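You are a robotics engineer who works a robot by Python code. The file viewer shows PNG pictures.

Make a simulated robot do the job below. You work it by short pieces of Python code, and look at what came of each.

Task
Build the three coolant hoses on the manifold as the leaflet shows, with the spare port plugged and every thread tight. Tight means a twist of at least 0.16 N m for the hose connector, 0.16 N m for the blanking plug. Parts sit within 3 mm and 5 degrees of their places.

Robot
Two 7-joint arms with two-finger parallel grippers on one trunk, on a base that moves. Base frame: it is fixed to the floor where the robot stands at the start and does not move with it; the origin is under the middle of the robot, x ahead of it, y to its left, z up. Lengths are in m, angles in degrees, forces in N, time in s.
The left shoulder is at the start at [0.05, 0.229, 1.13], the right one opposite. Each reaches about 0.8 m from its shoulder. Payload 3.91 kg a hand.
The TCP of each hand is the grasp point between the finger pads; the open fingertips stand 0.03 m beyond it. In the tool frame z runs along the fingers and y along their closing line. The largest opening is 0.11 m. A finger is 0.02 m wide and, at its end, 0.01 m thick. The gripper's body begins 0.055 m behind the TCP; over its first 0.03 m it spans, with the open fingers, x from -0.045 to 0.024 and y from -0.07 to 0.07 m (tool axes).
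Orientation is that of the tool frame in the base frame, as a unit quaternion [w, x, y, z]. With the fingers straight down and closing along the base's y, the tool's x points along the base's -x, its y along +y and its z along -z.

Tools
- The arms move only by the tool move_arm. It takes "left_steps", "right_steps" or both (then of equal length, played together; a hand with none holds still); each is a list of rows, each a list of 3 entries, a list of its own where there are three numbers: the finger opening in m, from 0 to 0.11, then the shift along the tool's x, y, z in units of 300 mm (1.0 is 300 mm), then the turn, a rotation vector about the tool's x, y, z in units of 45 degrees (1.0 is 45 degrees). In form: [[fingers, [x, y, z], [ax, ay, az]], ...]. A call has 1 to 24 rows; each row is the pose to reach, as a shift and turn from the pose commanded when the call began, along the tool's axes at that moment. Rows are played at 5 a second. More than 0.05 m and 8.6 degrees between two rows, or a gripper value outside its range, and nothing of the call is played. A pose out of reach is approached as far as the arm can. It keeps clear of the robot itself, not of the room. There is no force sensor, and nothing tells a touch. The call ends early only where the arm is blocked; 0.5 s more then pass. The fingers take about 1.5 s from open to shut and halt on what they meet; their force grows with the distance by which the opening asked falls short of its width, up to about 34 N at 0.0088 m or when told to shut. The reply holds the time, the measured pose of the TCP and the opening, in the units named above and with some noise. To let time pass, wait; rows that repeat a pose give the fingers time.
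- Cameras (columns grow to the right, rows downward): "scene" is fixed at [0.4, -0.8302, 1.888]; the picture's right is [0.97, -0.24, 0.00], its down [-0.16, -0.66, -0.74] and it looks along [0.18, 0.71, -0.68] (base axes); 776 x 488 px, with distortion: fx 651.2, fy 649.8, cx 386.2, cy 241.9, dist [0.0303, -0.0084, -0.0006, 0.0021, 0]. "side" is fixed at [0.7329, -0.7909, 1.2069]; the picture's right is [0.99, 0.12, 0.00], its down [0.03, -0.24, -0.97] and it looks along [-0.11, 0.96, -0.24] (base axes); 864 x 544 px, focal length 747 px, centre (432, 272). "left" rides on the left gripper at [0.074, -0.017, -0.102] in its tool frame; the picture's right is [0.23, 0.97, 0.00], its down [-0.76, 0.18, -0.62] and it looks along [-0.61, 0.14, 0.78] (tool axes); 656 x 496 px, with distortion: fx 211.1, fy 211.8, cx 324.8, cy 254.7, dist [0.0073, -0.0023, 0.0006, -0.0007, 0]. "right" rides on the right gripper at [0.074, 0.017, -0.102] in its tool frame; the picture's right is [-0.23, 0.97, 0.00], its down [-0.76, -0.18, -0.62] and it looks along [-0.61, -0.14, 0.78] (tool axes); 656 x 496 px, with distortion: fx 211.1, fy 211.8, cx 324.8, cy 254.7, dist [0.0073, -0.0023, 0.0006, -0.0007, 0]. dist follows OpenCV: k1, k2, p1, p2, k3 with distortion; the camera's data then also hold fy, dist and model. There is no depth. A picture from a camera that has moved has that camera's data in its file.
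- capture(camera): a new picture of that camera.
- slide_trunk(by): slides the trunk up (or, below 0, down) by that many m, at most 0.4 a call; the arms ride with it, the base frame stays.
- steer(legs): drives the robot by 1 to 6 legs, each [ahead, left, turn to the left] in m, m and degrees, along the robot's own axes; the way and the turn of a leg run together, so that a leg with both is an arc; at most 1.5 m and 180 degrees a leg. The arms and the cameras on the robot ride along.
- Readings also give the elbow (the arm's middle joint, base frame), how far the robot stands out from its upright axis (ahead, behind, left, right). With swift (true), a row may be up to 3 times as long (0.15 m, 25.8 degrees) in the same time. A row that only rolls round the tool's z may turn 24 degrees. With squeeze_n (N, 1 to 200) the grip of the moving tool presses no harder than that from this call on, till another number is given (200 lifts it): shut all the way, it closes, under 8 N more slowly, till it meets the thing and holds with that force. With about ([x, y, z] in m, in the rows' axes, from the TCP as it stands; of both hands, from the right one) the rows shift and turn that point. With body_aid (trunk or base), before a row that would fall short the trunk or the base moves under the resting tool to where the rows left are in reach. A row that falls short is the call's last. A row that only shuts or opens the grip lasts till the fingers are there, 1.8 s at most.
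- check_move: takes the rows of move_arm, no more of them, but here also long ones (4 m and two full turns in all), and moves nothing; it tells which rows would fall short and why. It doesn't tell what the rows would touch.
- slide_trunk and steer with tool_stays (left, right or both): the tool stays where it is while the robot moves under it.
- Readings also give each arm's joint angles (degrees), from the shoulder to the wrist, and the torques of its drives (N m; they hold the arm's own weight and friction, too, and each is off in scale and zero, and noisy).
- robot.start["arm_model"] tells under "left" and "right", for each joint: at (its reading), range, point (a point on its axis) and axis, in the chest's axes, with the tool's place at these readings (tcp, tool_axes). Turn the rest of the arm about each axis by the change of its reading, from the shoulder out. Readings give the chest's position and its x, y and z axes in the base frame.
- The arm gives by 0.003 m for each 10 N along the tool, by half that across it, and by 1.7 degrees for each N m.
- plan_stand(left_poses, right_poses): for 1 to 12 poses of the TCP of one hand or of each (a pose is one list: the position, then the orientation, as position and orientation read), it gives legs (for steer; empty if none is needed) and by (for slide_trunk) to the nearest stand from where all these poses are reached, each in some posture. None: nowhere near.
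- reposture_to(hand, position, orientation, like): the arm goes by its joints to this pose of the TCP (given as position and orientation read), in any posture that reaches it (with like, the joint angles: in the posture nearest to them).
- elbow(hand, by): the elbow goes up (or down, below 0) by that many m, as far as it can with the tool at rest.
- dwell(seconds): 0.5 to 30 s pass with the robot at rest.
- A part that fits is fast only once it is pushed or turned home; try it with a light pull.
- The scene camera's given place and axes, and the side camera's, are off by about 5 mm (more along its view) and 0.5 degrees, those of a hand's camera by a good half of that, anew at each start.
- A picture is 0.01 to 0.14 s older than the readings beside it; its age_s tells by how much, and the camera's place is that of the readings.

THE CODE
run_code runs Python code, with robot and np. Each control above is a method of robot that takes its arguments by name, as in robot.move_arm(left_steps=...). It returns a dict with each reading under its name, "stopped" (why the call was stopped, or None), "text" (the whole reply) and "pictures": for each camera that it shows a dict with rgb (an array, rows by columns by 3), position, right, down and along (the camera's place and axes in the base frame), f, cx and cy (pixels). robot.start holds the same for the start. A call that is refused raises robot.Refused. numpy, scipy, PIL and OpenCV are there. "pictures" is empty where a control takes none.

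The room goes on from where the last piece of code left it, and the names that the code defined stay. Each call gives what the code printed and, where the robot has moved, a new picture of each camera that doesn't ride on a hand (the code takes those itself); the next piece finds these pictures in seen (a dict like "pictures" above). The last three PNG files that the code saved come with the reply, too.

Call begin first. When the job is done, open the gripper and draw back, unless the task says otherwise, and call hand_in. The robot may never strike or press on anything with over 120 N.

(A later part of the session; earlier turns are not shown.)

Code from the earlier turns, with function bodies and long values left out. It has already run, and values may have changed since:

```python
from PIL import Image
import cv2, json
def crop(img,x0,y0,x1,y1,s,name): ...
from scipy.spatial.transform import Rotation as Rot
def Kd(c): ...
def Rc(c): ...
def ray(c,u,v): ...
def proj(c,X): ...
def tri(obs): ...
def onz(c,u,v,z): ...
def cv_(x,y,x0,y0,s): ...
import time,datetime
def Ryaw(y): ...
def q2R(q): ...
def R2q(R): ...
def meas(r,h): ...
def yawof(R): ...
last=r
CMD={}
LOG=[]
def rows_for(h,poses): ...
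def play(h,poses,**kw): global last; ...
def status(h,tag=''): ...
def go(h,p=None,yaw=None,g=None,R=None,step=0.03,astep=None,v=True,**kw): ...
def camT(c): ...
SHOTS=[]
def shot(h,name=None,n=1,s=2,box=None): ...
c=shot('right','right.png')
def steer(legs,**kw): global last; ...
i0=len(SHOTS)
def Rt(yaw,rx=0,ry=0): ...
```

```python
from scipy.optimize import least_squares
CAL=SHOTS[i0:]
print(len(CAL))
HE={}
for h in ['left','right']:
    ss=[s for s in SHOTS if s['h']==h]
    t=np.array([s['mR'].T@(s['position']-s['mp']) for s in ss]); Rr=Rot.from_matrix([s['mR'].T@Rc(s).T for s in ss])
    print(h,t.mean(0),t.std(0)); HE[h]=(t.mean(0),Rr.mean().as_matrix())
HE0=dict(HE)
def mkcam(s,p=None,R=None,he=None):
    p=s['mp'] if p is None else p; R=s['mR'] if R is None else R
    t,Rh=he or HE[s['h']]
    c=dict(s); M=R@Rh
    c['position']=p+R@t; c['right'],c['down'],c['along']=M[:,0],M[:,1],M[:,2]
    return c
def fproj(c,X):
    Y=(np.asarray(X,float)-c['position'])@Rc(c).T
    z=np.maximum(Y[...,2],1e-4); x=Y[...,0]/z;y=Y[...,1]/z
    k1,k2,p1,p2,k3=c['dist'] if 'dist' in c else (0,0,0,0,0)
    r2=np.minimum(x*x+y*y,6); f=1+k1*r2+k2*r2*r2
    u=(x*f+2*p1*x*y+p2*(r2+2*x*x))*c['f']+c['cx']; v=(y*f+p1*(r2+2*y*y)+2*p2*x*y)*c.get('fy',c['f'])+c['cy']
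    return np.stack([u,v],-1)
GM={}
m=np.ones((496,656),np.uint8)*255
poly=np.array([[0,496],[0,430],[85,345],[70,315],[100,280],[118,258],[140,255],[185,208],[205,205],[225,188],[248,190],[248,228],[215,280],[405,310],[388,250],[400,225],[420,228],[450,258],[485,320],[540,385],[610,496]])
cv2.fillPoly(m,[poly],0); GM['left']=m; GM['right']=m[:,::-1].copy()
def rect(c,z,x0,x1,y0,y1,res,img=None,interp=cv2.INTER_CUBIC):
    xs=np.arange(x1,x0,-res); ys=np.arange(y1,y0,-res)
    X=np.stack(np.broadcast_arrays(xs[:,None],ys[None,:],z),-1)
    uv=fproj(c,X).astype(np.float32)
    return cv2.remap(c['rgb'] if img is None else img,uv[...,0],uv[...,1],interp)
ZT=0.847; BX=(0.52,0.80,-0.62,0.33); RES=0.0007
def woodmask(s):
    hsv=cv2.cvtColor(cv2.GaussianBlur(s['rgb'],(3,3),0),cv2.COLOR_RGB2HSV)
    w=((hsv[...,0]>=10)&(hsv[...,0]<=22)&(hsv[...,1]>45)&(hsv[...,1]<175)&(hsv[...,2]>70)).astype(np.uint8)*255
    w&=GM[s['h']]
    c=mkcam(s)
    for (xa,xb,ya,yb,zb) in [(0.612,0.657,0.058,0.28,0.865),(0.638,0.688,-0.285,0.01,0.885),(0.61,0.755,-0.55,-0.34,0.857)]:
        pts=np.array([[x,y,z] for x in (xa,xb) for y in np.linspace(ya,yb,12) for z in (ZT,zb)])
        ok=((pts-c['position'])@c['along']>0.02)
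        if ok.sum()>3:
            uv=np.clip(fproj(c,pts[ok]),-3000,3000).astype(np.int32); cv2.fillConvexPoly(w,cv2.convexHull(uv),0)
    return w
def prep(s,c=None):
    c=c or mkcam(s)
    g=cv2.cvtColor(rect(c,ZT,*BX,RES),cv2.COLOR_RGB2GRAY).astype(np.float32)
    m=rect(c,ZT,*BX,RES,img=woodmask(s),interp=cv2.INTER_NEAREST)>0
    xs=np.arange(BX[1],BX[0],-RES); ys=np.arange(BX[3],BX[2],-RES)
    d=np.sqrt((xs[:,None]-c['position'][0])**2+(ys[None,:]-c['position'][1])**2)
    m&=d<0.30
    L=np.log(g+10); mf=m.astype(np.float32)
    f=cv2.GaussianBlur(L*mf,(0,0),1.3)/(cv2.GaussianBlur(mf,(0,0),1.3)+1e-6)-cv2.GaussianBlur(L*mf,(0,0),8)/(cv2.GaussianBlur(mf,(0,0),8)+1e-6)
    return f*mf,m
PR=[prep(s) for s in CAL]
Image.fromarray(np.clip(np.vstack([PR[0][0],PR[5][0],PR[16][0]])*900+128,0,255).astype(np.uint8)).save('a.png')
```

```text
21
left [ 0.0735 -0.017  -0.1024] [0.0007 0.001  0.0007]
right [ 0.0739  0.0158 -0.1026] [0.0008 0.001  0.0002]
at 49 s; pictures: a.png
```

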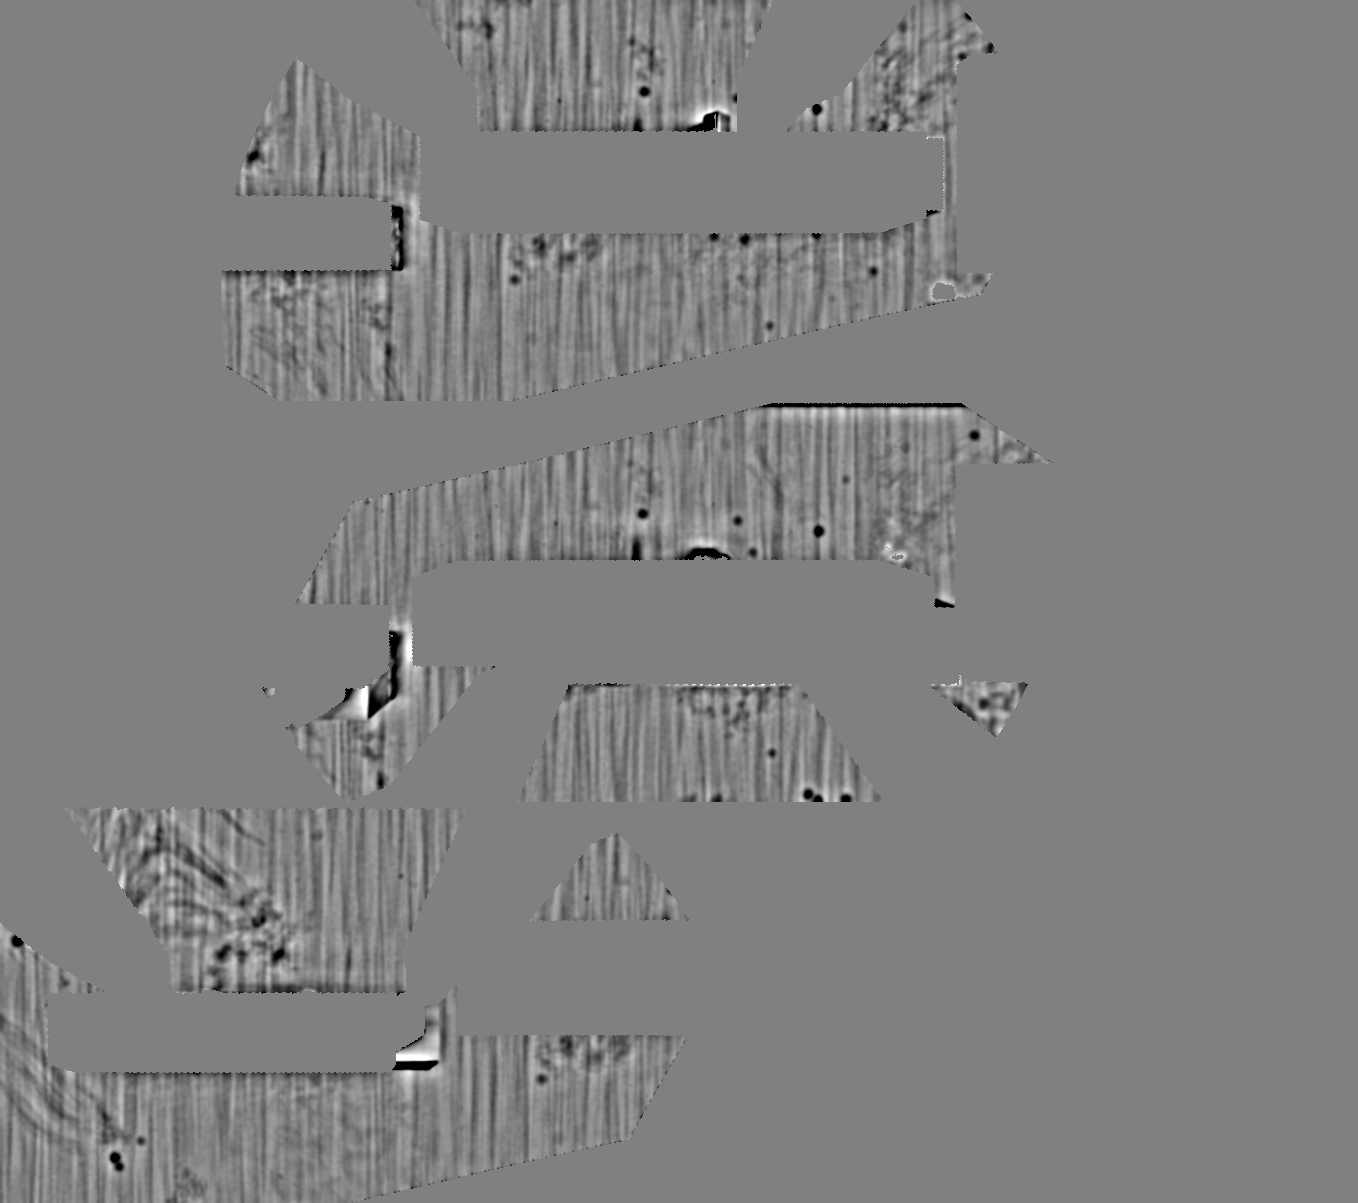

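```python
def woodmask(s):
    hsv=cv2.cvtColor(cv2.GaussianBlur(s['rgb'],(3,3),0),cv2.COLOR_RGB2HSV)
    w=((hsv[...,0]>=10)&(hsv[...,0]<=22)&(hsv[...,1]>45)&(hsv[...,1]<175)&(hsv[...,2]>70)).astype(np.uint8)*255
    w&=GM[s['h']]
    c=mkcam(s)
    for (xa,xb,ya,yb,zb) in [(0.608,0.657,0.04,0.28,0.868),(0.636,0.688,-0.29,0.012,0.885),(0.68,0.712,-0.155,-0.125,0.875),(0.605,0.755,-0.56,-0.34,0.857)]:
        pts=np.array([[x,y,z] for x in (xa,xb) for y in np.linspace(ya,yb,12) for z in (ZT,zb)])
        ok=((pts-c['position'])@c['along']>0.02)
        if ok.sum()>3:
            uv=np.clip(fproj(c,pts[ok]),-3000,3000).astype(np.int32); cv2.fillConvexPoly(w,cv2.convexHull(uv),0)
    return w
BX=(0.522,0.79,-0.62,0.33)
HW=13
def px2T(r_,c_): return np.array([BX[1]-r_*RES,BX[3]-c_*RES,ZT])
def match(f,m,tpl,r_,c_,SR):
    r_=int(round(r_));c_=int(round(c_))
    ra,rb,ca,cb=max(r_-HW-SR,0),min(r_+HW+SR+1,f.shape[0]),max(c_-HW-SR,0),min(c_+HW+SR+1,f.shape[1])
    if rb-ra<2*HW+3 or cb-ca<2*HW+3 or not m[min(max(r_,0),m.shape[0]-1),min(max(c_,0),m.shape[1]-1)]: return None
    res=cv2.matchTemplate(f[ra:rb,ca:cb],tpl,cv2.TM_CCOEFF_NORMED)
    a,b=np.unravel_index(np.argmax(res),res.shape)
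    if res[a,b]<0.8 or a in (0,res.shape[0]-1) or b in (0,res.shape[1]-1): return None
    if m[ra+a:ra+a+2*HW+1,ca+b:ca+b+2*HW+1].mean()<0.97: return None
    da=0.5*(res[a-1,b]-res[a+1,b])/(res[a-1,b]-2*res[a,b]+res[a+1,b]); db=0.5*(res[a,b-1]-res[a,b+1])/(res[a,b-1]-2*res[a,b]+res[a,b+1])
    return ra+a+HW+da,ca+b+HW+db
def tracks(cams,SR):
    PR=[prep(s,c) for s,c in zip(cams,cams)]
    cand=[]
    for i,(f,m) in enumerate(PR):
        me=cv2.erode(m.astype(np.uint8),np.ones((2*HW+3,2*HW+3),np.uint8),borderValue=0)
        e=cv2.cornerMinEigenVal(f,9)*me
        pts=cv2.goodFeaturesToTrack(f,80,0.01,14,mask=me,blockSize=9)
        if pts is None: continue
        for x,y in pts[:,0].astype(int): cand.append((e[y,x],i,y,x))
    cand.sort(reverse=True); feats=[]; obs=[]
    for e,i,y,x in cand:
        if any(abs(y-F['r'])<16 and abs(x-F['c'])<16 for F in feats): continue
        tpl=PR[i][0][y-HW:y+HW+1,x-HW:x+HW+1]; o=[]
        for k,(f,m) in enumerate(PR):
            q=match(f,m,tpl,y,x,SR)
            if q: o.append((k,len(feats),*fproj(cams[k],px2T(*q))))
        if len(o)>=3: feats.append({'r':y,'c':x,'tpl':tpl.copy(),'X':px2T(y,x),'e':e}); obs+=o
        if len(feats)>=140: break
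    return feats,np.array(obs)
def BA(shots,feats,obs,h,fixz=None):
    n=len(shots);nf=len(feats)
    k=obs[:,0].astype(int);fi=obs[:,1].astype(int);uv=obs[:,2:]
    P0=np.array([s['mp'] for s in shots]);R0=np.array([s['mR'] for s in shots]); CR=np.array([s['cR'] for s in shots])
    t0,Rh0=HE0[h]; t0=np.array([0.074,-0.017 if h=='left' else 0.017,-0.102])
    X0=np.array([F['X'] for F in feats]); base=dict(shots[0]); base.update(position=np.zeros(3),right=[1,0,0],down=[0,1,0],along=[0,0,1])
    def unpack(x):
        t=t0+x[:3]*1e-3;Rh=Rot.from_rotvec(x[3:6],degrees=True).as_matrix()@Rh0
        d=x[7:7+6*n].reshape(n,6);Pp=P0+d[:,:3]*1e-3;Rr=Rot.from_rotvec(d[:,3:],degrees=True).as_matrix()@R0
        X=X0.copy();X[:,:2]+=x[7+6*n:].reshape(nf,2)*1e-3;X[:,2]=ZT+x[6]*1e-3
        return t,Rh,Pp,Rr,X,d
    def res(x):
        t,Rh,Pp,Rr,X,d=unpack(x)
        C=Pp+Rr@t;M=Rr@Rh
        Y=np.einsum('nij,ni->nj',M[k],X[fi]-C[k])
        e=(fproj(base,Y)-uv)/0.25
        en=np.linalg.norm(e,axis=1,keepdims=True)+1e-9
        e=e*np.sqrt(np.log1p(en**2/4)*4)/en
        return np.concatenate([e.ravel(),(d[:,:3]/0.7).ravel(),(d[:,3:]/0.15).ravel(),x[:3]/3,x[3:6]/0.4])
    x=np.zeros(7+6*n+2*nf)
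    sol=least_squares(res,x,max_nfev=60)
    t,Rh,Pp,Rr,X,d=unpack(sol.x)
    cov=np.linalg.inv(sol.jac.T@sol.jac)
    e=sol.fun[:2*len(k)].reshape(-1,2)*0.25
    print('med px',np.median(np.linalg.norm(e,axis=1)),'he',sol.x[:7],'sd',np.sqrt(np.diag(cov))[:7],'d std',d.std(0))
    return (t,Rh),Pp,Rr,X
t_=time.time()
cams=[mkcam(s) for s in CAL]
feats,obs=tracks(cams,12); print(len(feats),len(obs),np.bincount(obs[:,0].astype(int)))
he,Pp,Rr,X=BA(CAL,feats,obs,'left'); print(time.time()-t_)
HE['left']=he; ZT=X[0,2]
cams=[mkcam(s,p,R) for s,p,R in zip(CAL,Pp,Rr)]
feats,obs=tracks(cams,4); print(len(feats),len(obs),np.bincount(obs[:,0].astype(int)))
he,Pp,Rr,X=BA(CAL,feats,obs,'left'); print(time.time()-t_)
HE['left']=he; ZT=X[0,2]; print(he[0],ZT)
cams=[mkcam(s,p,R) for s,p,R in zip(CAL,Pp,Rr)]
for s,p,R in zip(CAL,Pp,Rr): print(s['cp'],'%.0f'%yawof(s['cR']),np.round((p-s['cp'])*1e3,1),np.round(Rot.from_matrix(R@s['cR'].T).as_rotvec(degrees=True),2))
```

```text
140 518 [48 27 21  5  5 21 22 22 13 36 48 11 26 27 37 31 19 16 31 40 12]
med px 0.10238933170163429 he [ 0.2104  0.4645  3.5214  0.0137  0.1321 -0.1208 12.8407] sd [0.232  0.2149 0.9628 0.0428 0.0495 0.0798 0.9719] d std [0.4465 0.4041 0.4784 0.0538 0.0612 0.0701]
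17.753264904022217
140 883 [59 50 25 32 27 37 31 25 18 51 74 24 22 59 57 60 57 52 43 40 40]
med px 0.12931190838491557 he [ 0.1859  0.4595  3.3846  0.0222  0.1323 -0.1234  0.3462] sd [0.1929 0.1931 0.9482 0.035  0.0362 0.0755 0.9553] d std [0.4967 0.4236 0.4651 0.0673 0.0708 0.0898]
30.423728704452515
[ 0.0742 -0.0165 -0.0986] 0.8601868644969266
[ 0.663 -0.107  0.97 ] 0 [-0.8 -0.3  1.2] [-0.01 -0.01 -0.18]
[ 0.663 -0.137  0.94 ] -0 [ 0.1 -0.   0. ] [ 0.09  0.04 -0.21]
[ 0.663 -0.137  0.94 ] 45 [-0.6  0.2  0.3] [0.03 0.03 0.15]
[ 0.663 -0.137  0.94 ] 90 [-0.9  0.4 -0.3] [ 0.01  0.19 -0.05]
[ 0.663 -0.137  0.94 ] 135 [-0.9  0.4 -0.1] [-0.28  0.09 -0.12]
[ 0.663 -0.137  0.94 ] 180 [-1.7 -0.2 -0.1] [ 0.08 -0.1   0.12]
[ 0.663 -0.137  0.94 ] -135 [-2.  -0.9 -0.3] [ 0.05 -0.11  0.  ]
[ 0.663 -0.137  0.94 ] -90 [-1.2 -0.9 -0.5] [ 0.04 -0.2   0.17]
[ 0.645 -0.02   0.96 ] -120 [-0.4 -0.7 -1.2] [ 0.09 -0.2   0.08]
[ 0.645 -0.02   0.96 ] 180 [-1.4 -0.3 -0.7] [-0.02 -0.02 -0.13]
[ 0.645 -0.02   0.97 ] 180 [-1.2  0.4 -0.1] [-0.1  -0.13 -0.19]
[ 0.645 -0.02   0.97 ] 120 [-0.6  0.3 -0.2] [ 0.1   0.24 -0.3 ]
[ 0.645 -0.02   0.97 ] 60 [-0.1 -0.5 -0.2] [-0.02 -0.07  0.12]
[ 0.645 -0.02   0.97 ] 0 [-1.  -0.7  0.5] [ 0.16 -0.26 -0.39]
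[ 0.645 -0.02   0.97 ] -0 [-1.4 -0.2 -0. ] [-0.23  0.27  0.1 ]
[0.645 0.02  0.96 ] 0 [-0.4 -0.6  0.8] [-0.18 -0.09  0.04]
[0.633 0.12  0.95 ] -0 [-0.7 -0.7  0.4] [-0.3   0.09  0.02]
[0.633 0.22  0.95 ] 0 [-4.1  0.3 -0.5] [-0.29  0.13  0.02]
[0.633 0.22  0.95 ] 60 [-0.8  0.2 -0.7] [-0.15 -0.01  0.03]
[0.633 0.17  0.95 ] 120 [-0.7 -0.  -0.2] [ 0.21 -0.04 -0.07]
[0.633 0.17  0.95 ] 180 [-1.4  0.1  0.1] [0.09 0.08 0.11]
at 49 s; pictures: none, as the robot has not moved
```

```python
FEATS=feats
for F,x in zip(FEATS,X): F['Xt']=x
from scipy.ndimage import map_coordinates
def gray(c): 
    if 'g' not in c: c['g']=cv2.cvtColor(c['rgb'],cv2.COLOR_RGB2GRAY).astype(float)
    return c['g']
def samp(img,uv): return map_coordinates(img,[uv[...,1],uv[...,0]],order=3,mode='nearest')
def circle_edges(c,C,r,w=0.0025,N=32,chan=None,sign=1,thr=8):
    a=np.arange(N)*2*np.pi/N; rr=np.linspace(r-w,r+w,41)
    dirs=np.stack([np.cos(a),np.sin(a),0*a],1)
    Xs=C+dirs[:,None,:]*rr[None,:,None]; uv=fproj(c,Xs)
    if uv.min()<2 or uv[...,0].max()>653 or uv[...,1].max()>493: return np.zeros((0,2))
    I=samp(gray(c) if chan is None else chan,uv); d=np.gradient(I,axis=1)*sign
    out=[]
    for i in range(N):
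        j=np.argmax(d[i]); 
        if j<3 or j>37 or (I[i,min(j+6,40)]-I[i,max(j-6,0)])*sign<thr: continue
        if GM[c['h']][int(uv[i,j,1]),int(uv[i,j,0])]==0: continue
        out.append(uv[i,j])
    return np.array(out).reshape(-1,2)
def onz_many(c,uv,z):
    K,d=Kd(c); p=cv2.undistortPoints(uv.reshape(-1,1,2).astype(float),K,d)[:,0]
    r=np.c_[p,np.ones(len(p))]@Rc(c)
    return c['position']+r*((z-c['position'][2])/r[:,2])[:,None]
def fit_circle(cs,C,r,w=0.0025,it=3,fixz=False,chan=None,**kw):
    C=np.array(C,float)
    for _ in range(it):
        E=[(c,circle_edges(c,C,r,w,chan=None if chan is None else chan(c),**kw)) for c in cs]; E=[(c,e) for c,e in E if len(e)>=8]
        def res(x):
            return np.concatenate([(np.linalg.norm(onz_many(c,e,C[2] if fixz else x[2])[:,:2]-x[:2],axis=1)-x[3])*1e3 for c,e in E]+[[(x[2]-C[2])*1]])
        s=least_squares(res,[*C,r],loss='cauchy',f_scale=0.25,x_scale=1e-3); C=s.x[:3];r=s.x[3]; w=max(w*0.7,0.0015)
    return C,r,len(E),np.median(np.abs(s.fun))
ims=[rect(cams[i],0.895,0.63,0.70,-0.28,0.01,0.00025) for i in (0,1,5,9)]
Image.fromarray(np.vstack(ims)).save('a.png')
```

```text
at 49 s; pictures: a.png
```

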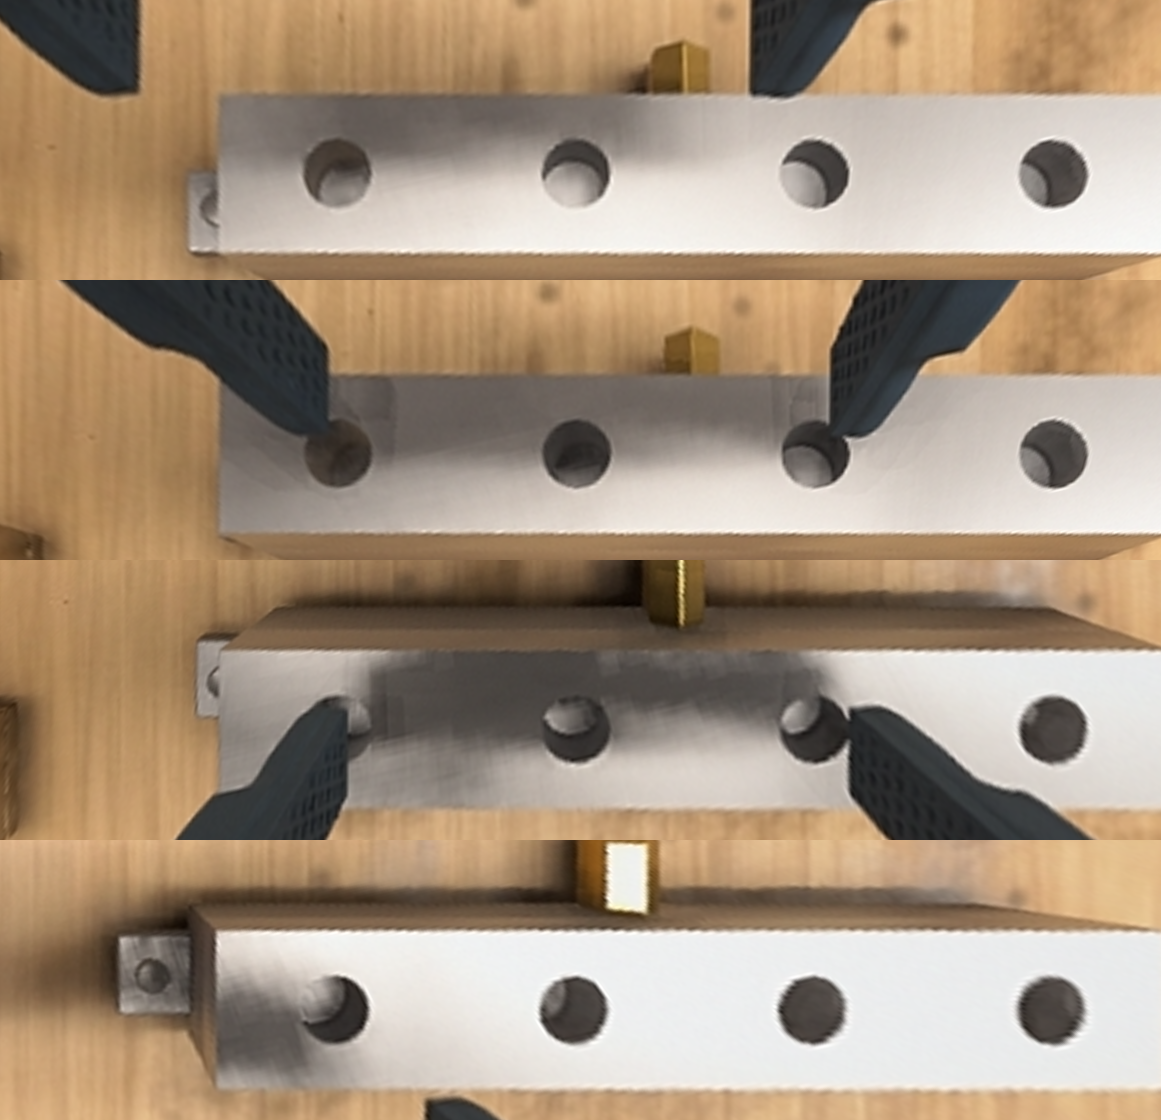

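```python
HOLE=[]
for y in (-0.0743,-0.134,-0.1936,-0.2532):
    cs=[c for c in cams if np.linalg.norm(c['position'][:2]-[0.657,y])<0.2]
    C,r_,n,e=fit_circle(cs,[0.657,y,0.896],0.0085); print(C,r_,n,e); HOLE.append(C)
ims=[rect(cams[i],0.886,0.59,0.66,0.04,0.27,0.0002) for i in (16,17,19,20)]
Image.fromarray(np.vstack(ims)).save('a.png')
```

```text
[ 0.6572 -0.0739  0.894 ] 0.008556835446666198 15 0.07709837775397334
[ 0.6572 -0.134   0.894 ] 0.00851984595520949 15 0.07997740572220427
[ 0.6571 -0.194   0.894 ] 0.008496936234132524 12 0.14518381078157827
[ 0.657  -0.2541  0.8939] 0.008524074270241886 5 0.07907608459468018
at 49 s; pictures: a.png
```

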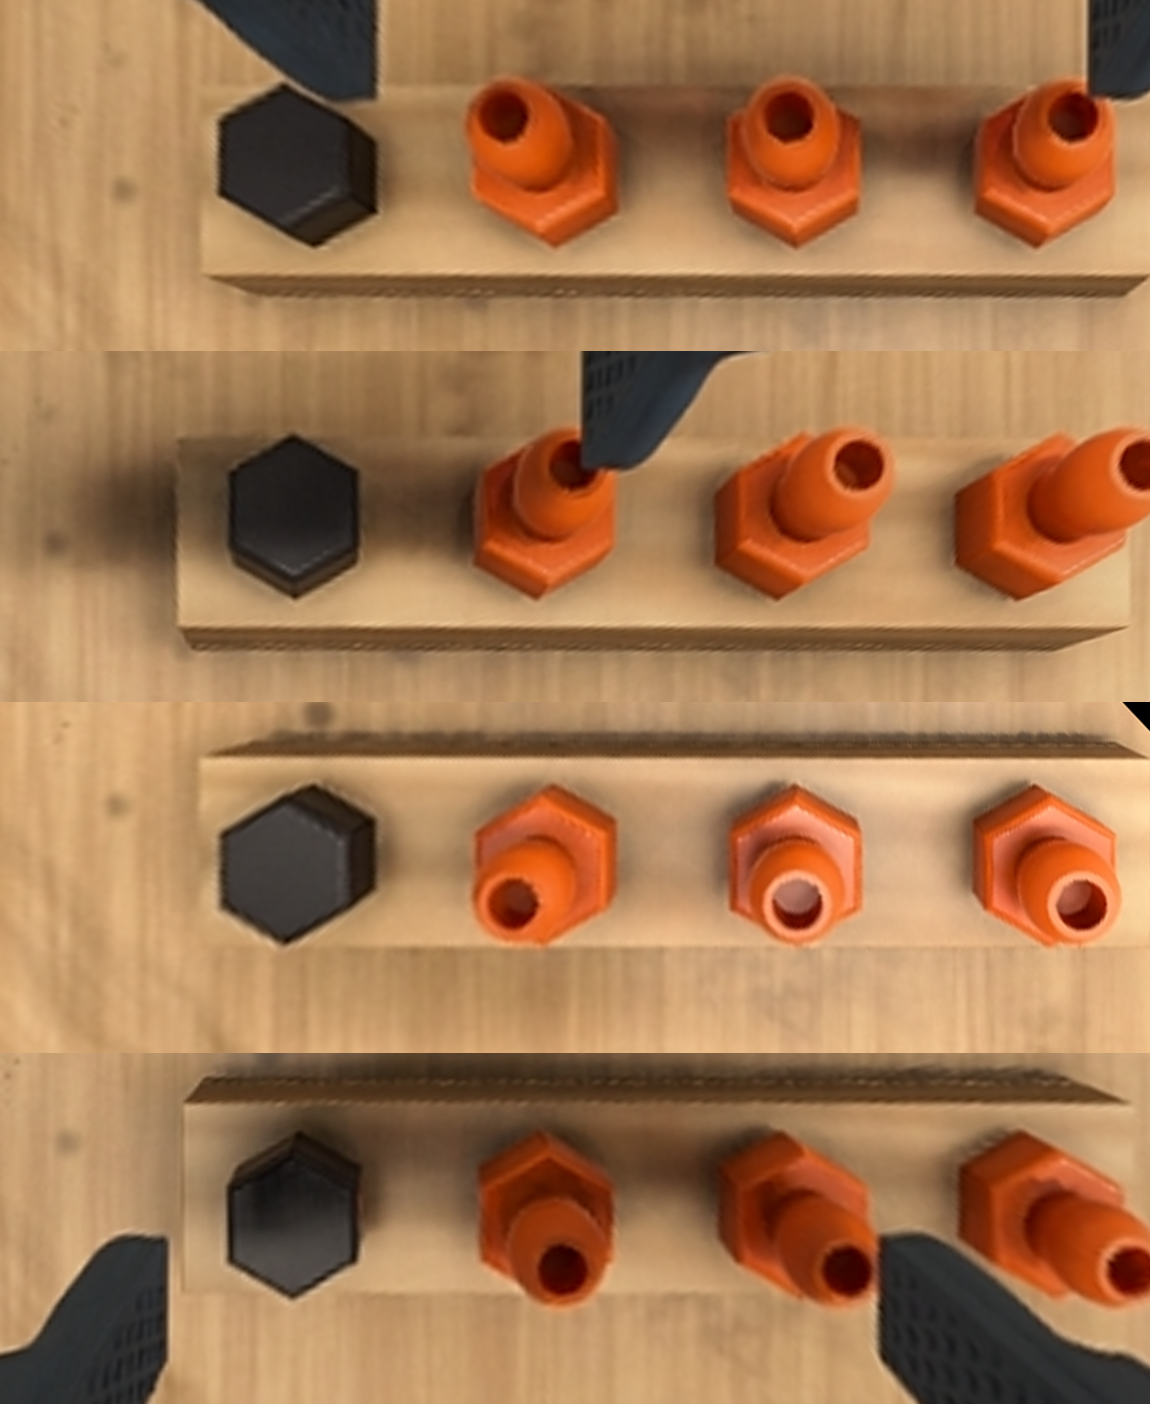

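```python
def red(c): return c['rgb'][...,0].astype(float)
def r2X(px,py,i,z=0.886,x1=0.66,y1=0.27,res=0.0002): return np.array([x1-(py-i*351)*res,y1-px*res,z])
idx=(16,17,19,20)
def triR(pts):
    return tri([(cams[idx[i]],*fproj(cams[idx[i]],r2X(px,py,i))) for i,(px,py) in pts])
CON=[]
for pts in [[(0,(505,117)),(2,(513,902)),(3,(563,1267))],[(0,(790,117)),(1,(859,466)),(2,(798,900)),(3,(848,1267))],[(0,(1074,117)),(2,(1081,901)),(3,(1131,1268))]]:
    X_,e=triR([(i,p) for i,p in pts]); print(X_,e); CON.append(X_)
print('plug far corner',triR([(0,(284,84)),(1,(293,435))]),'near',triR([(2,(285,943)),(3,(293,1299))]))
print('plug far corner bottom',triR([(2,(315,785)),(3,(298,1132))]),'near bottom',triR([(0,(316,246)),(1,(295,597))]))
print('con near bottom',triR([(0,(796,247)),(1,(777,599))]),'near top',triR([(0,(796,224)),(1,(803,574))]))
print('strip top corner',triR([(0,(203,274)),(1,(180,626))]))
```

```text
[0.6275 0.1611 0.9052] [array([-0.3,  0.1]), array([-0.,  0.]), array([-0.3,  0.1])]
[0.6276 0.1107 0.905 ] [array([-0.4,  0. ]), array([0.3, 0.3]), array([0.3, 0.2]), array([-0.3, -0.1])]
[0.6275 0.0608 0.9051] [array([-0.1,  0.1]), array([0.2, 0.1]), array([-0.1, -0.1])]
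plug far corner (array([0.6417, 0.2113, 0.8888]), [array([ 0., -0.]), array([-0.,  0.])]) near (array([0.6133, 0.2107, 0.8899]), [array([0.1, 0.2]), array([ 0.1, -0.2])])
plug far corner bottom (array([0.6414, 0.2115, 0.8783]), [array([0.1, 0.1]), array([ 0.1, -0.1])]) near bottom (array([0.6131, 0.2113, 0.8789]), [array([-0. ,  0.1]), array([ 0. , -0.1])])
con near bottom (array([0.6126, 0.1111, 0.8797]), [array([ 0., -0.]), array([0., 0.])]) near top (array([0.6145, 0.1107, 0.8882]), [array([-0. ,  0.1]), array([-0. , -0.1])])
strip top corner (array([0.6074, 0.2354, 0.8782]), [array([ 0., -0.]), array([-0.,  0.])])
at 49 s; pictures: none, as the robot has not moved
```

```python
def toolcam(s): return mkcam(s,np.zeros(3),np.eye(3))
go('left',[0.6275,0.211,0.945],yaw=60,g=0.11); 
s1=shot('left',n=3)
go('left',g=0.04); s2=shot('left',n=3)
def overlay(c,pts,box,s,name=None,lines=None,col=(0,255,0)):
    x0,y0,x1,y1=box
    im=cv2.resize(c['rgb'][y0:y1,x0:x1],None,fx=s,fy=s,interpolation=cv2.INTER_CUBIC)
    f=lambda X:(fproj(c,X)-[x0-0.5,y0-0.5])*s-0.5
    if pts is not None and len(pts):
        for u in f(np.array(pts)): cv2.circle(im,(int(round(u[0])),int(round(u[1]))),2,col,-1)
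    for L in lines or []:
        cv2.polylines(im,[np.round(f(np.array(L))*16).astype(np.int32)],False,col,1,cv2.LINE_AA,4)
    if name: Image.fromarray(im).save(name)
    return im
def fing(g): return [[[0.01,sg*g/2,-0.02],[0.01,sg*g/2,0.03],[-0.01,sg*g/2,0.03],[-0.01,sg*g/2,-0.02]] for sg in (1,-1)]
a=overlay(toolcam(s1),None,(200,170,450,280),5,lines=fing(0.11)); b=overlay(toolcam(s2),None,(200,170,450,280),5,lines=fing(last['left_opening']))
Image.fromarray(np.vstack([a,b])).save('a.png')
```

```text
l cmd [0.6275 0.211  0.945 ] yaw 60.0 err mm [-1.3 -0.3 -0.2] rot [-0.11 -0.04 -0.25] open 0.11 j [77.2, 71.2, -93.2, 89.2, -94.0, 74.5, -101.4] tq [9.59, 2.69, 5.42, 0.85, 0.15, -0.21, -0.05]
 l cmd [0.6275 0.211  0.945 ] yaw 60.0 err mm [-1.3 -0.2 -0.3] rot [-0.11 -0.04 -0.25] open 0.0404 j [77.2, 71.2, -93.2, 89.1, -94.0, 74.5, -101.4] tq [9.56, 2.97, 5.5, 0.94, 0.1, -0.22, -0.03]
at 54 s; pictures: scene, side, a.png
```

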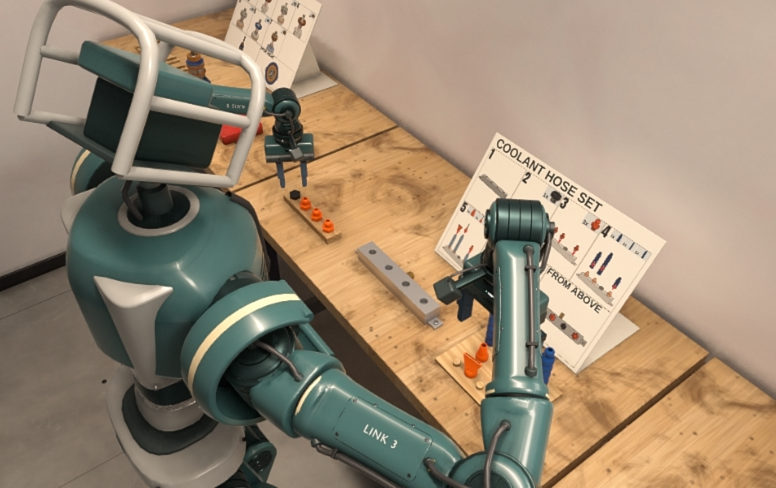

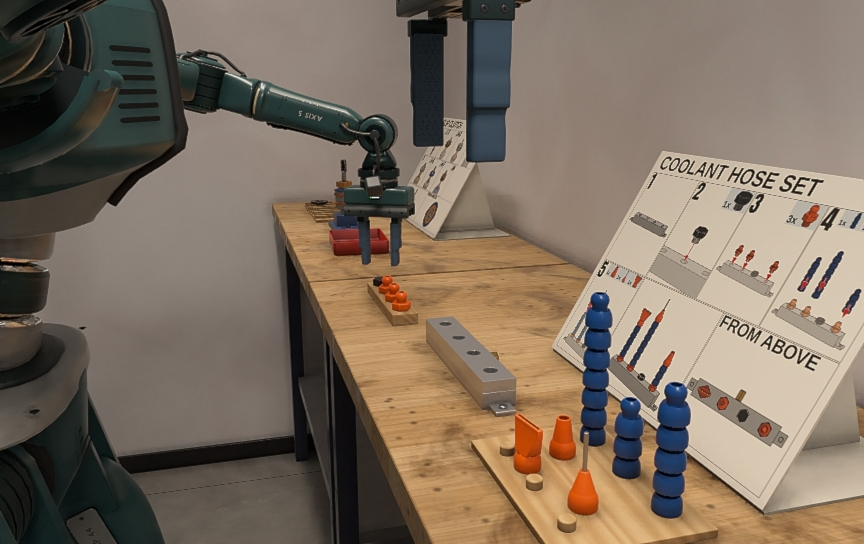

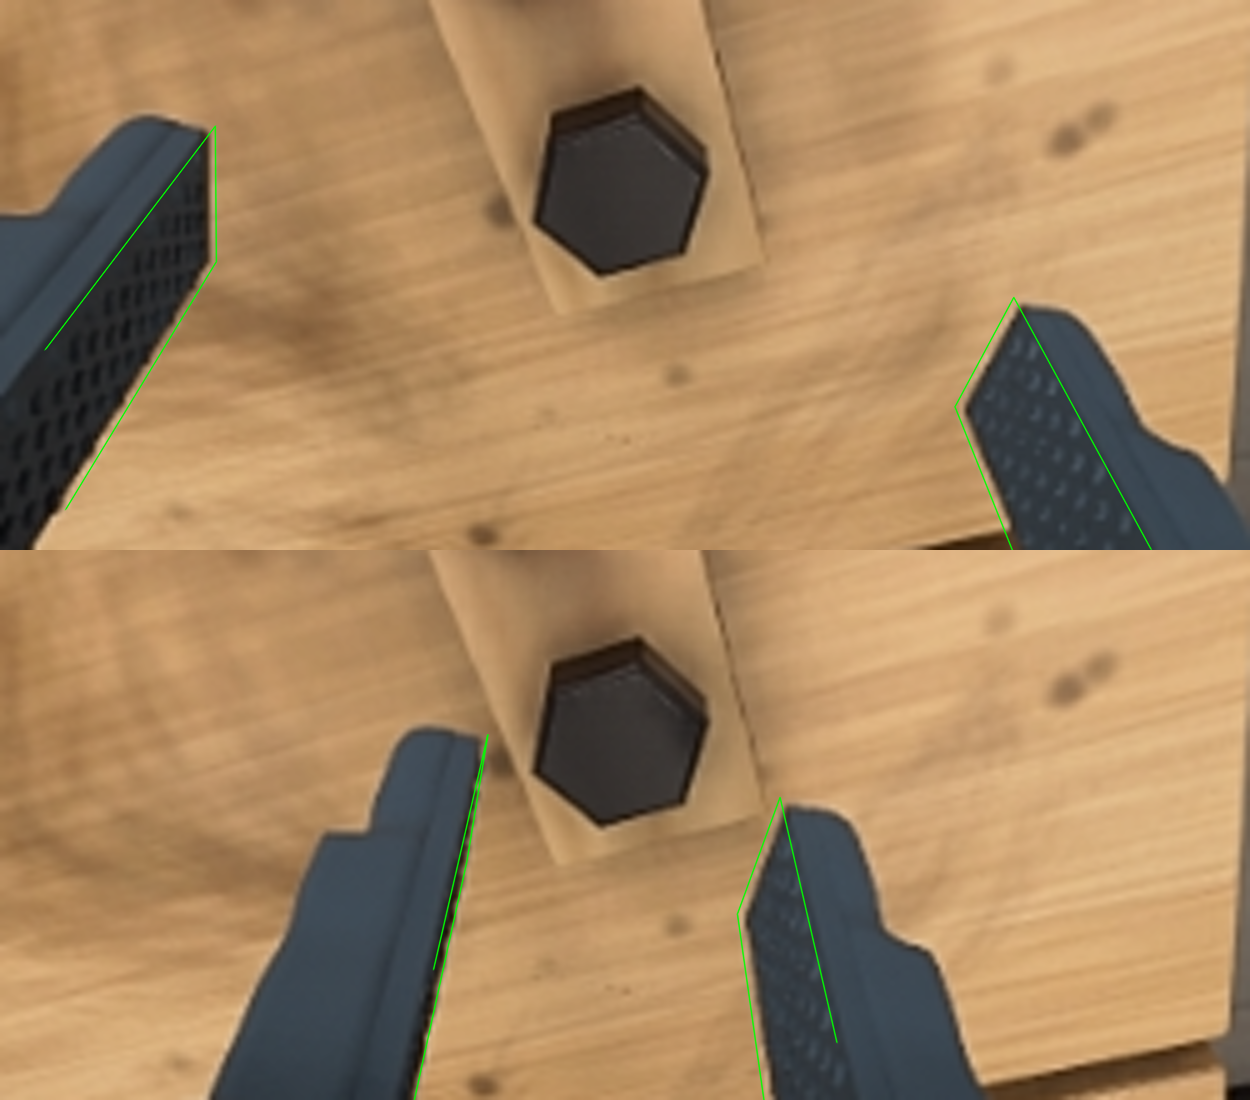

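```python
def locate(s,he=None,SR=8,v=True):
    h=s['h']; p,R=s['mp'].copy(),s['mR'].copy(); base=None
    for it,sr in enumerate((SR,3)):
        c=mkcam(s,p,R); f,m=prep(s,c); Xs=[];U=[]
        for F in FEATS:
            rr=(BX[1]-F['Xt'][0])/RES; cc=(BX[3]-F['Xt'][1])/RES
            q=match(f,m,F['tpl'],rr,cc,sr)
            if q: Xs.append(F['Xt']);U.append(fproj(c,px2T(*q)))
        if len(Xs)<4:
            if v: print('locate: few features',len(Xs))
            s['lp'],s['lR'],s['nf']=p,R,len(Xs); return mkcam(s,p,R)
        Xs=np.array(Xs);U=np.array(U)
        def res(x):
            cc=mkcam(s,s['mp']+x[:3]*1e-3,Rot.from_rotvec(x[3:],degrees=True).as_matrix()@s['mR'])
            e=(fproj(cc,Xs)-U)/0.2; en=np.linalg.norm(e,axis=1,keepdims=True)+1e-9
            e=e*np.sqrt(np.log1p(en**2/4)*4)/en
            return np.concatenate([e.ravel(),x[:3]/0.6,x[3:]/0.1])
        sol=least_squares(res,np.zeros(6)); x=sol.x
        p=s['mp']+x[:3]*1e-3;R=Rot.from_rotvec(x[3:],degrees=True).as_matrix()@s['mR']
    s['lp'],s['lR'],s['nf']=p,R,len(Xs)
    if v: print('  loc',p,'vs cmd',np.round((p-s['cp'])*1e3,2),np.round(Rot.from_matrix(R@s['cR'].T).as_rotvec(degrees=True),2),'n',len(Xs),'sd',np.round(np.sqrt(np.diag(np.linalg.inv(sol.jac.T@sol.jac)))[:3],2))
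    return mkcam(s,p,R)
def look(h,n=2,v=True): return locate(shot(h,n=n),v=v)
def servo(h,target,off=np.zeros(3),tol=0.00025,it=3,zfix=True,**kw):
    # bring tool point 'off' to target
    for i in range(it):
        c=look(h); e=np.array(target)-(c['lp']+c['lR']@off)
        if not zfix: e[2]=0
        if np.abs(e).max()<tol: return c
        go(h,CMD[h]['p']+e,v=False,**kw)
    return look(h)
PLUG=np.array([0.6275,0.2111,0.8785])
go('left',yaw=150,v=False); go('left',[0.6285,0.2111,0.93],yaw=240,g=0.04)
c=servo('left',[0.6275,0.2111,0.93])
go('left',CMD['left']['p']-[0,0,0.0205],step=0.008)
c=servo('left',[0.6275,0.2111,0.9095])
def hexl(C,z,R=0.0144,a0=0): return [[C[0]+R*np.cos(np.radians(a0+60*i)),C[1]+R*np.sin(np.radians(a0+60*i)),z] for i in range(7)]
overlay(c,None,(230,150,420,290),6,'a.png',lines=[hexl(PLUG,0.8895)]);
```

```text
l cmd [0.6285 0.2111 0.93  ] yaw -120.0 err mm [-1.7  0.5 -0.3] rot [-0.07 -0.15 -0.17] open 0.0404 j [78.5, 70.5, -96.7, 88.3, -93.5, 72.3, 78.6] tq [9.64, 2.27, 5.4, 0.65, 0.12, -0.16, 0.0]
  loc [0.6273 0.2118 0.93  ] vs cmd [-1.2   0.74 -0.04] [-0.03 -0.12 -0.24] n 36 sd [0.09 0.08 0.09]
  loc [0.6281 0.2109 0.9299] vs cmd [-0.55  0.56 -0.13] [-0.06 -0.07 -0.16] n 36 sd [0.09 0.08 0.09]
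  loc [0.6269 0.2107 0.93  ] vs cmd [-1.14  0.18 -0.14] [-0.04 -0.08 -0.16] n 37 sd [0.09 0.08 0.09]
  loc [0.6268 0.2107 0.9299] vs cmd [-1.81 -0.22 -0.23] [-0.04 -0.07 -0.17] n 36 sd [0.09 0.08 0.09]
 l cmd [0.6286 0.2109 0.9096] yaw -120.0 err mm [ 1.3 -0.5 -1.7] rot [-0.07 -0.15 -0.17] open 0.0404 j [76.1, 69.1, -97.2, 86.6, -94.0, 69.5, 78.6] tq [10.27, 3.76, 5.46, 0.93, 0.0, -0.31, 0.06]
  loc [0.6279 0.2104 0.9089] vs cmd [-0.78 -0.51 -0.74] [-0.05 -0.04 -0.19] n 30 sd [0.08 0.07 0.09]
  loc [0.6271 0.211  0.9089] vs cmd [-1.14 -0.57 -1.37] [-0.07 -0.08 -0.18] n 31 sd [0.08 0.07 0.09]
  loc [0.6276 0.2118 0.9097] vs cmd [-1.04  0.12 -1.15] [-0.08 -0.09 -0.19] n 31 sd [0.08 0.07 0.09]
  loc [0.6272 0.2109 0.9099] vs cmd [-1.32 -0.06 -0.73] [-0.07 -0.09 -0.21] n 31 sd [0.08 0.07 0.09]
at 63 s; pictures: scene, side, a.png
```

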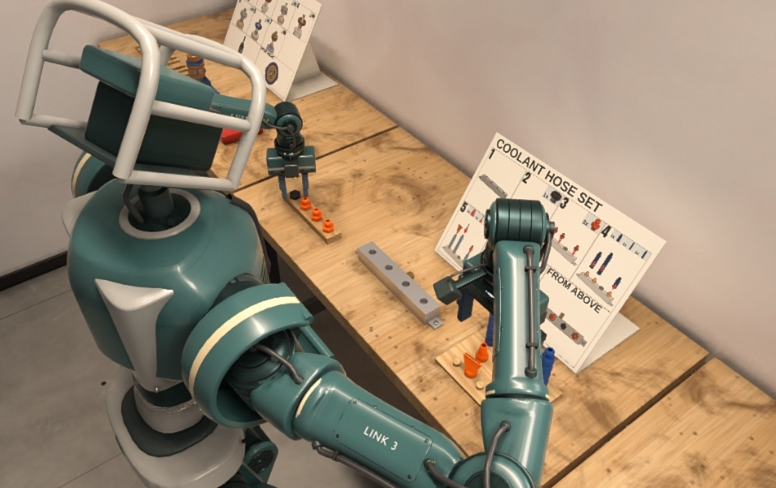

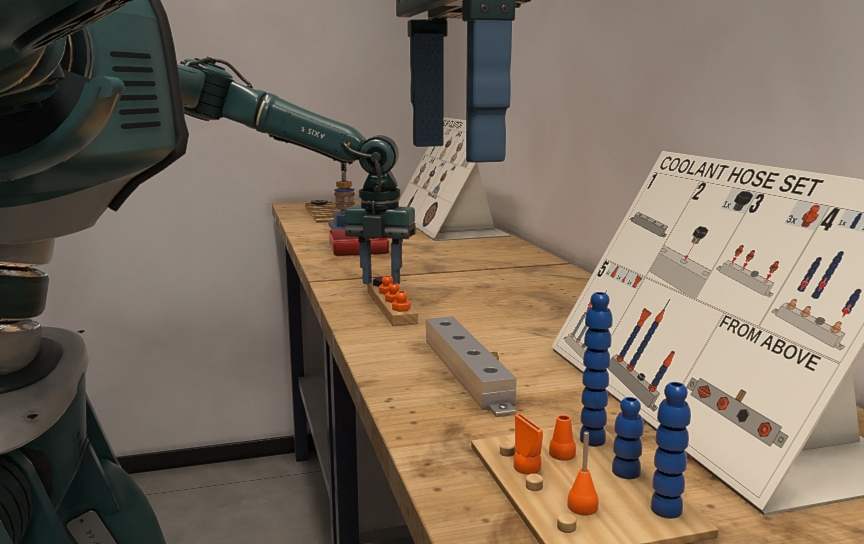

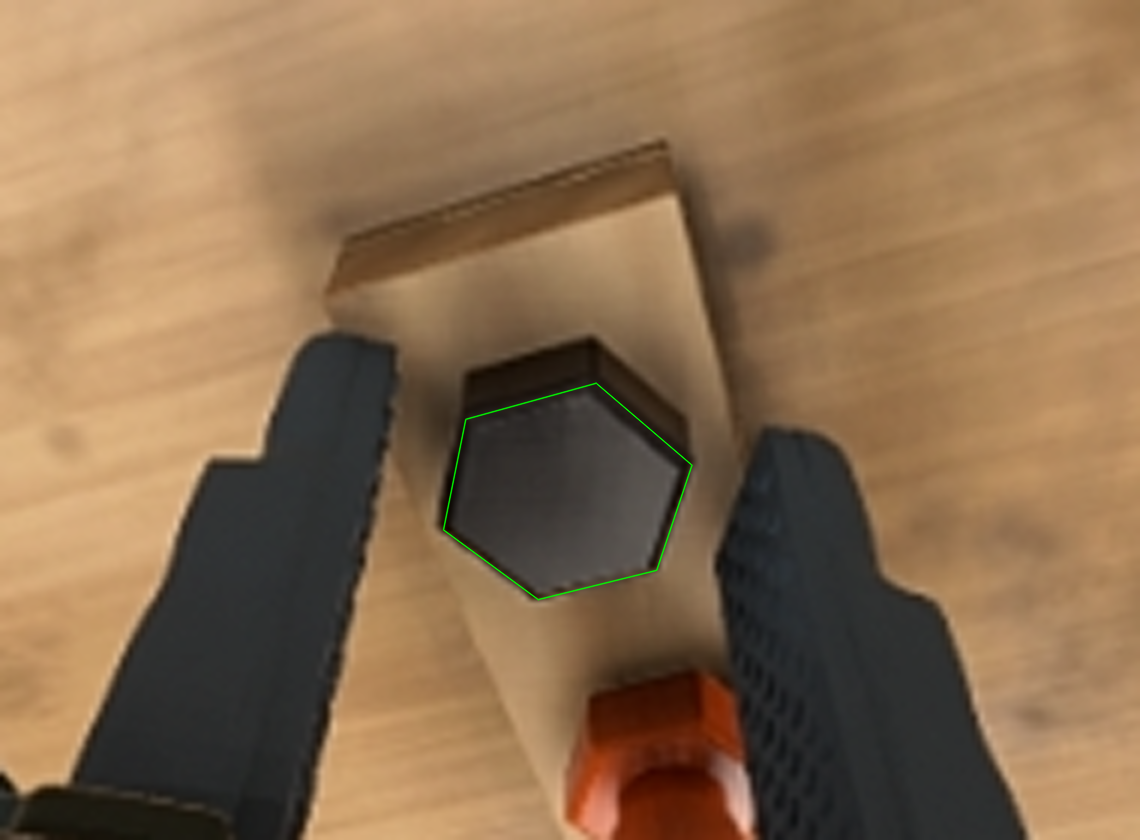

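```python
def tq(h,n=6):
    global last
    T=[]
    for i in range(n):
        last=robot.dwell(seconds=0.5); T.append(last[h+'_joint torques'])
    return np.mean(T,0)
go('left',g=0.0,squeeze_n=200)
cg=look('left')
off=cg['lR'].T@(PLUG-cg['lp']); print('off',off)
go('left',CMD['left']['p']+[0,0,0.02],step=0.005)
go('left',CMD['left']['p']+[0,0,0.03],step=0.015)
c=look('left')
Ct=c['lp']+c['lR']@off
a=overlay(cg,None,(260,170,400,280),6,lines=[hexl(PLUG,0.8895)]);b=overlay(c,None,(260,170,400,280),6,lines=[hexl(Ct,Ct[2]+0.011)])
Image.fromarray(np.hstack([a,b])).save('a.png')
s=shot('side','b.png',n=3,s=10,box=(345,215,435,305))
```

```text
l cmd [0.6285 0.211  0.9107] yaw -120.0 err mm [-0.6 -0.3  0.1] rot [-0.07 -0.15 -0.17] open 0.0286 j [76.1, 69.3, -97.1, 86.8, -94.0, 69.6, 78.6] tq [9.99, 3.2, 5.09, 1.16, 0.07, -0.22, -0.04]
  loc [0.6272 0.211  0.9099] vs cmd [-1.35  0.   -0.76] [-0.06 -0.09 -0.21] n 32 sd [0.08 0.07 0.09]
off [0.0003 0.0002 0.0314]
 l cmd [0.6285 0.211  0.9307] yaw -120.0 err mm [-1.3  1.8  0.1] rot [-0.07 -0.15 -0.17] open 0.0286 j [78.0, 70.6, -95.9, 88.4, -93.7, 72.5, 78.7] tq [9.92, 2.35, 5.53, 0.64, 0.16, -0.15, -0.03]
 l cmd [0.6285 0.211  0.9607] yaw -120.0 err mm [ 0.1 -1.5 -0.4] rot [-0.07 -0.15 -0.17] open 0.0286 j [80.6, 71.9, -94.0, 90.4, -93.1, 77.0, 79.1] tq [9.87, 2.18, 5.37, 0.61, 0.05, -0.2, -0.02]
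  loc [0.6272 0.2102 0.9605] vs cmd [-1.35 -0.78 -0.19] [-0.06 -0.13 -0.11] n 39 sd [0.13 0.12 0.12]
at 66 s; pictures: scene, side, a.png, b.png
```

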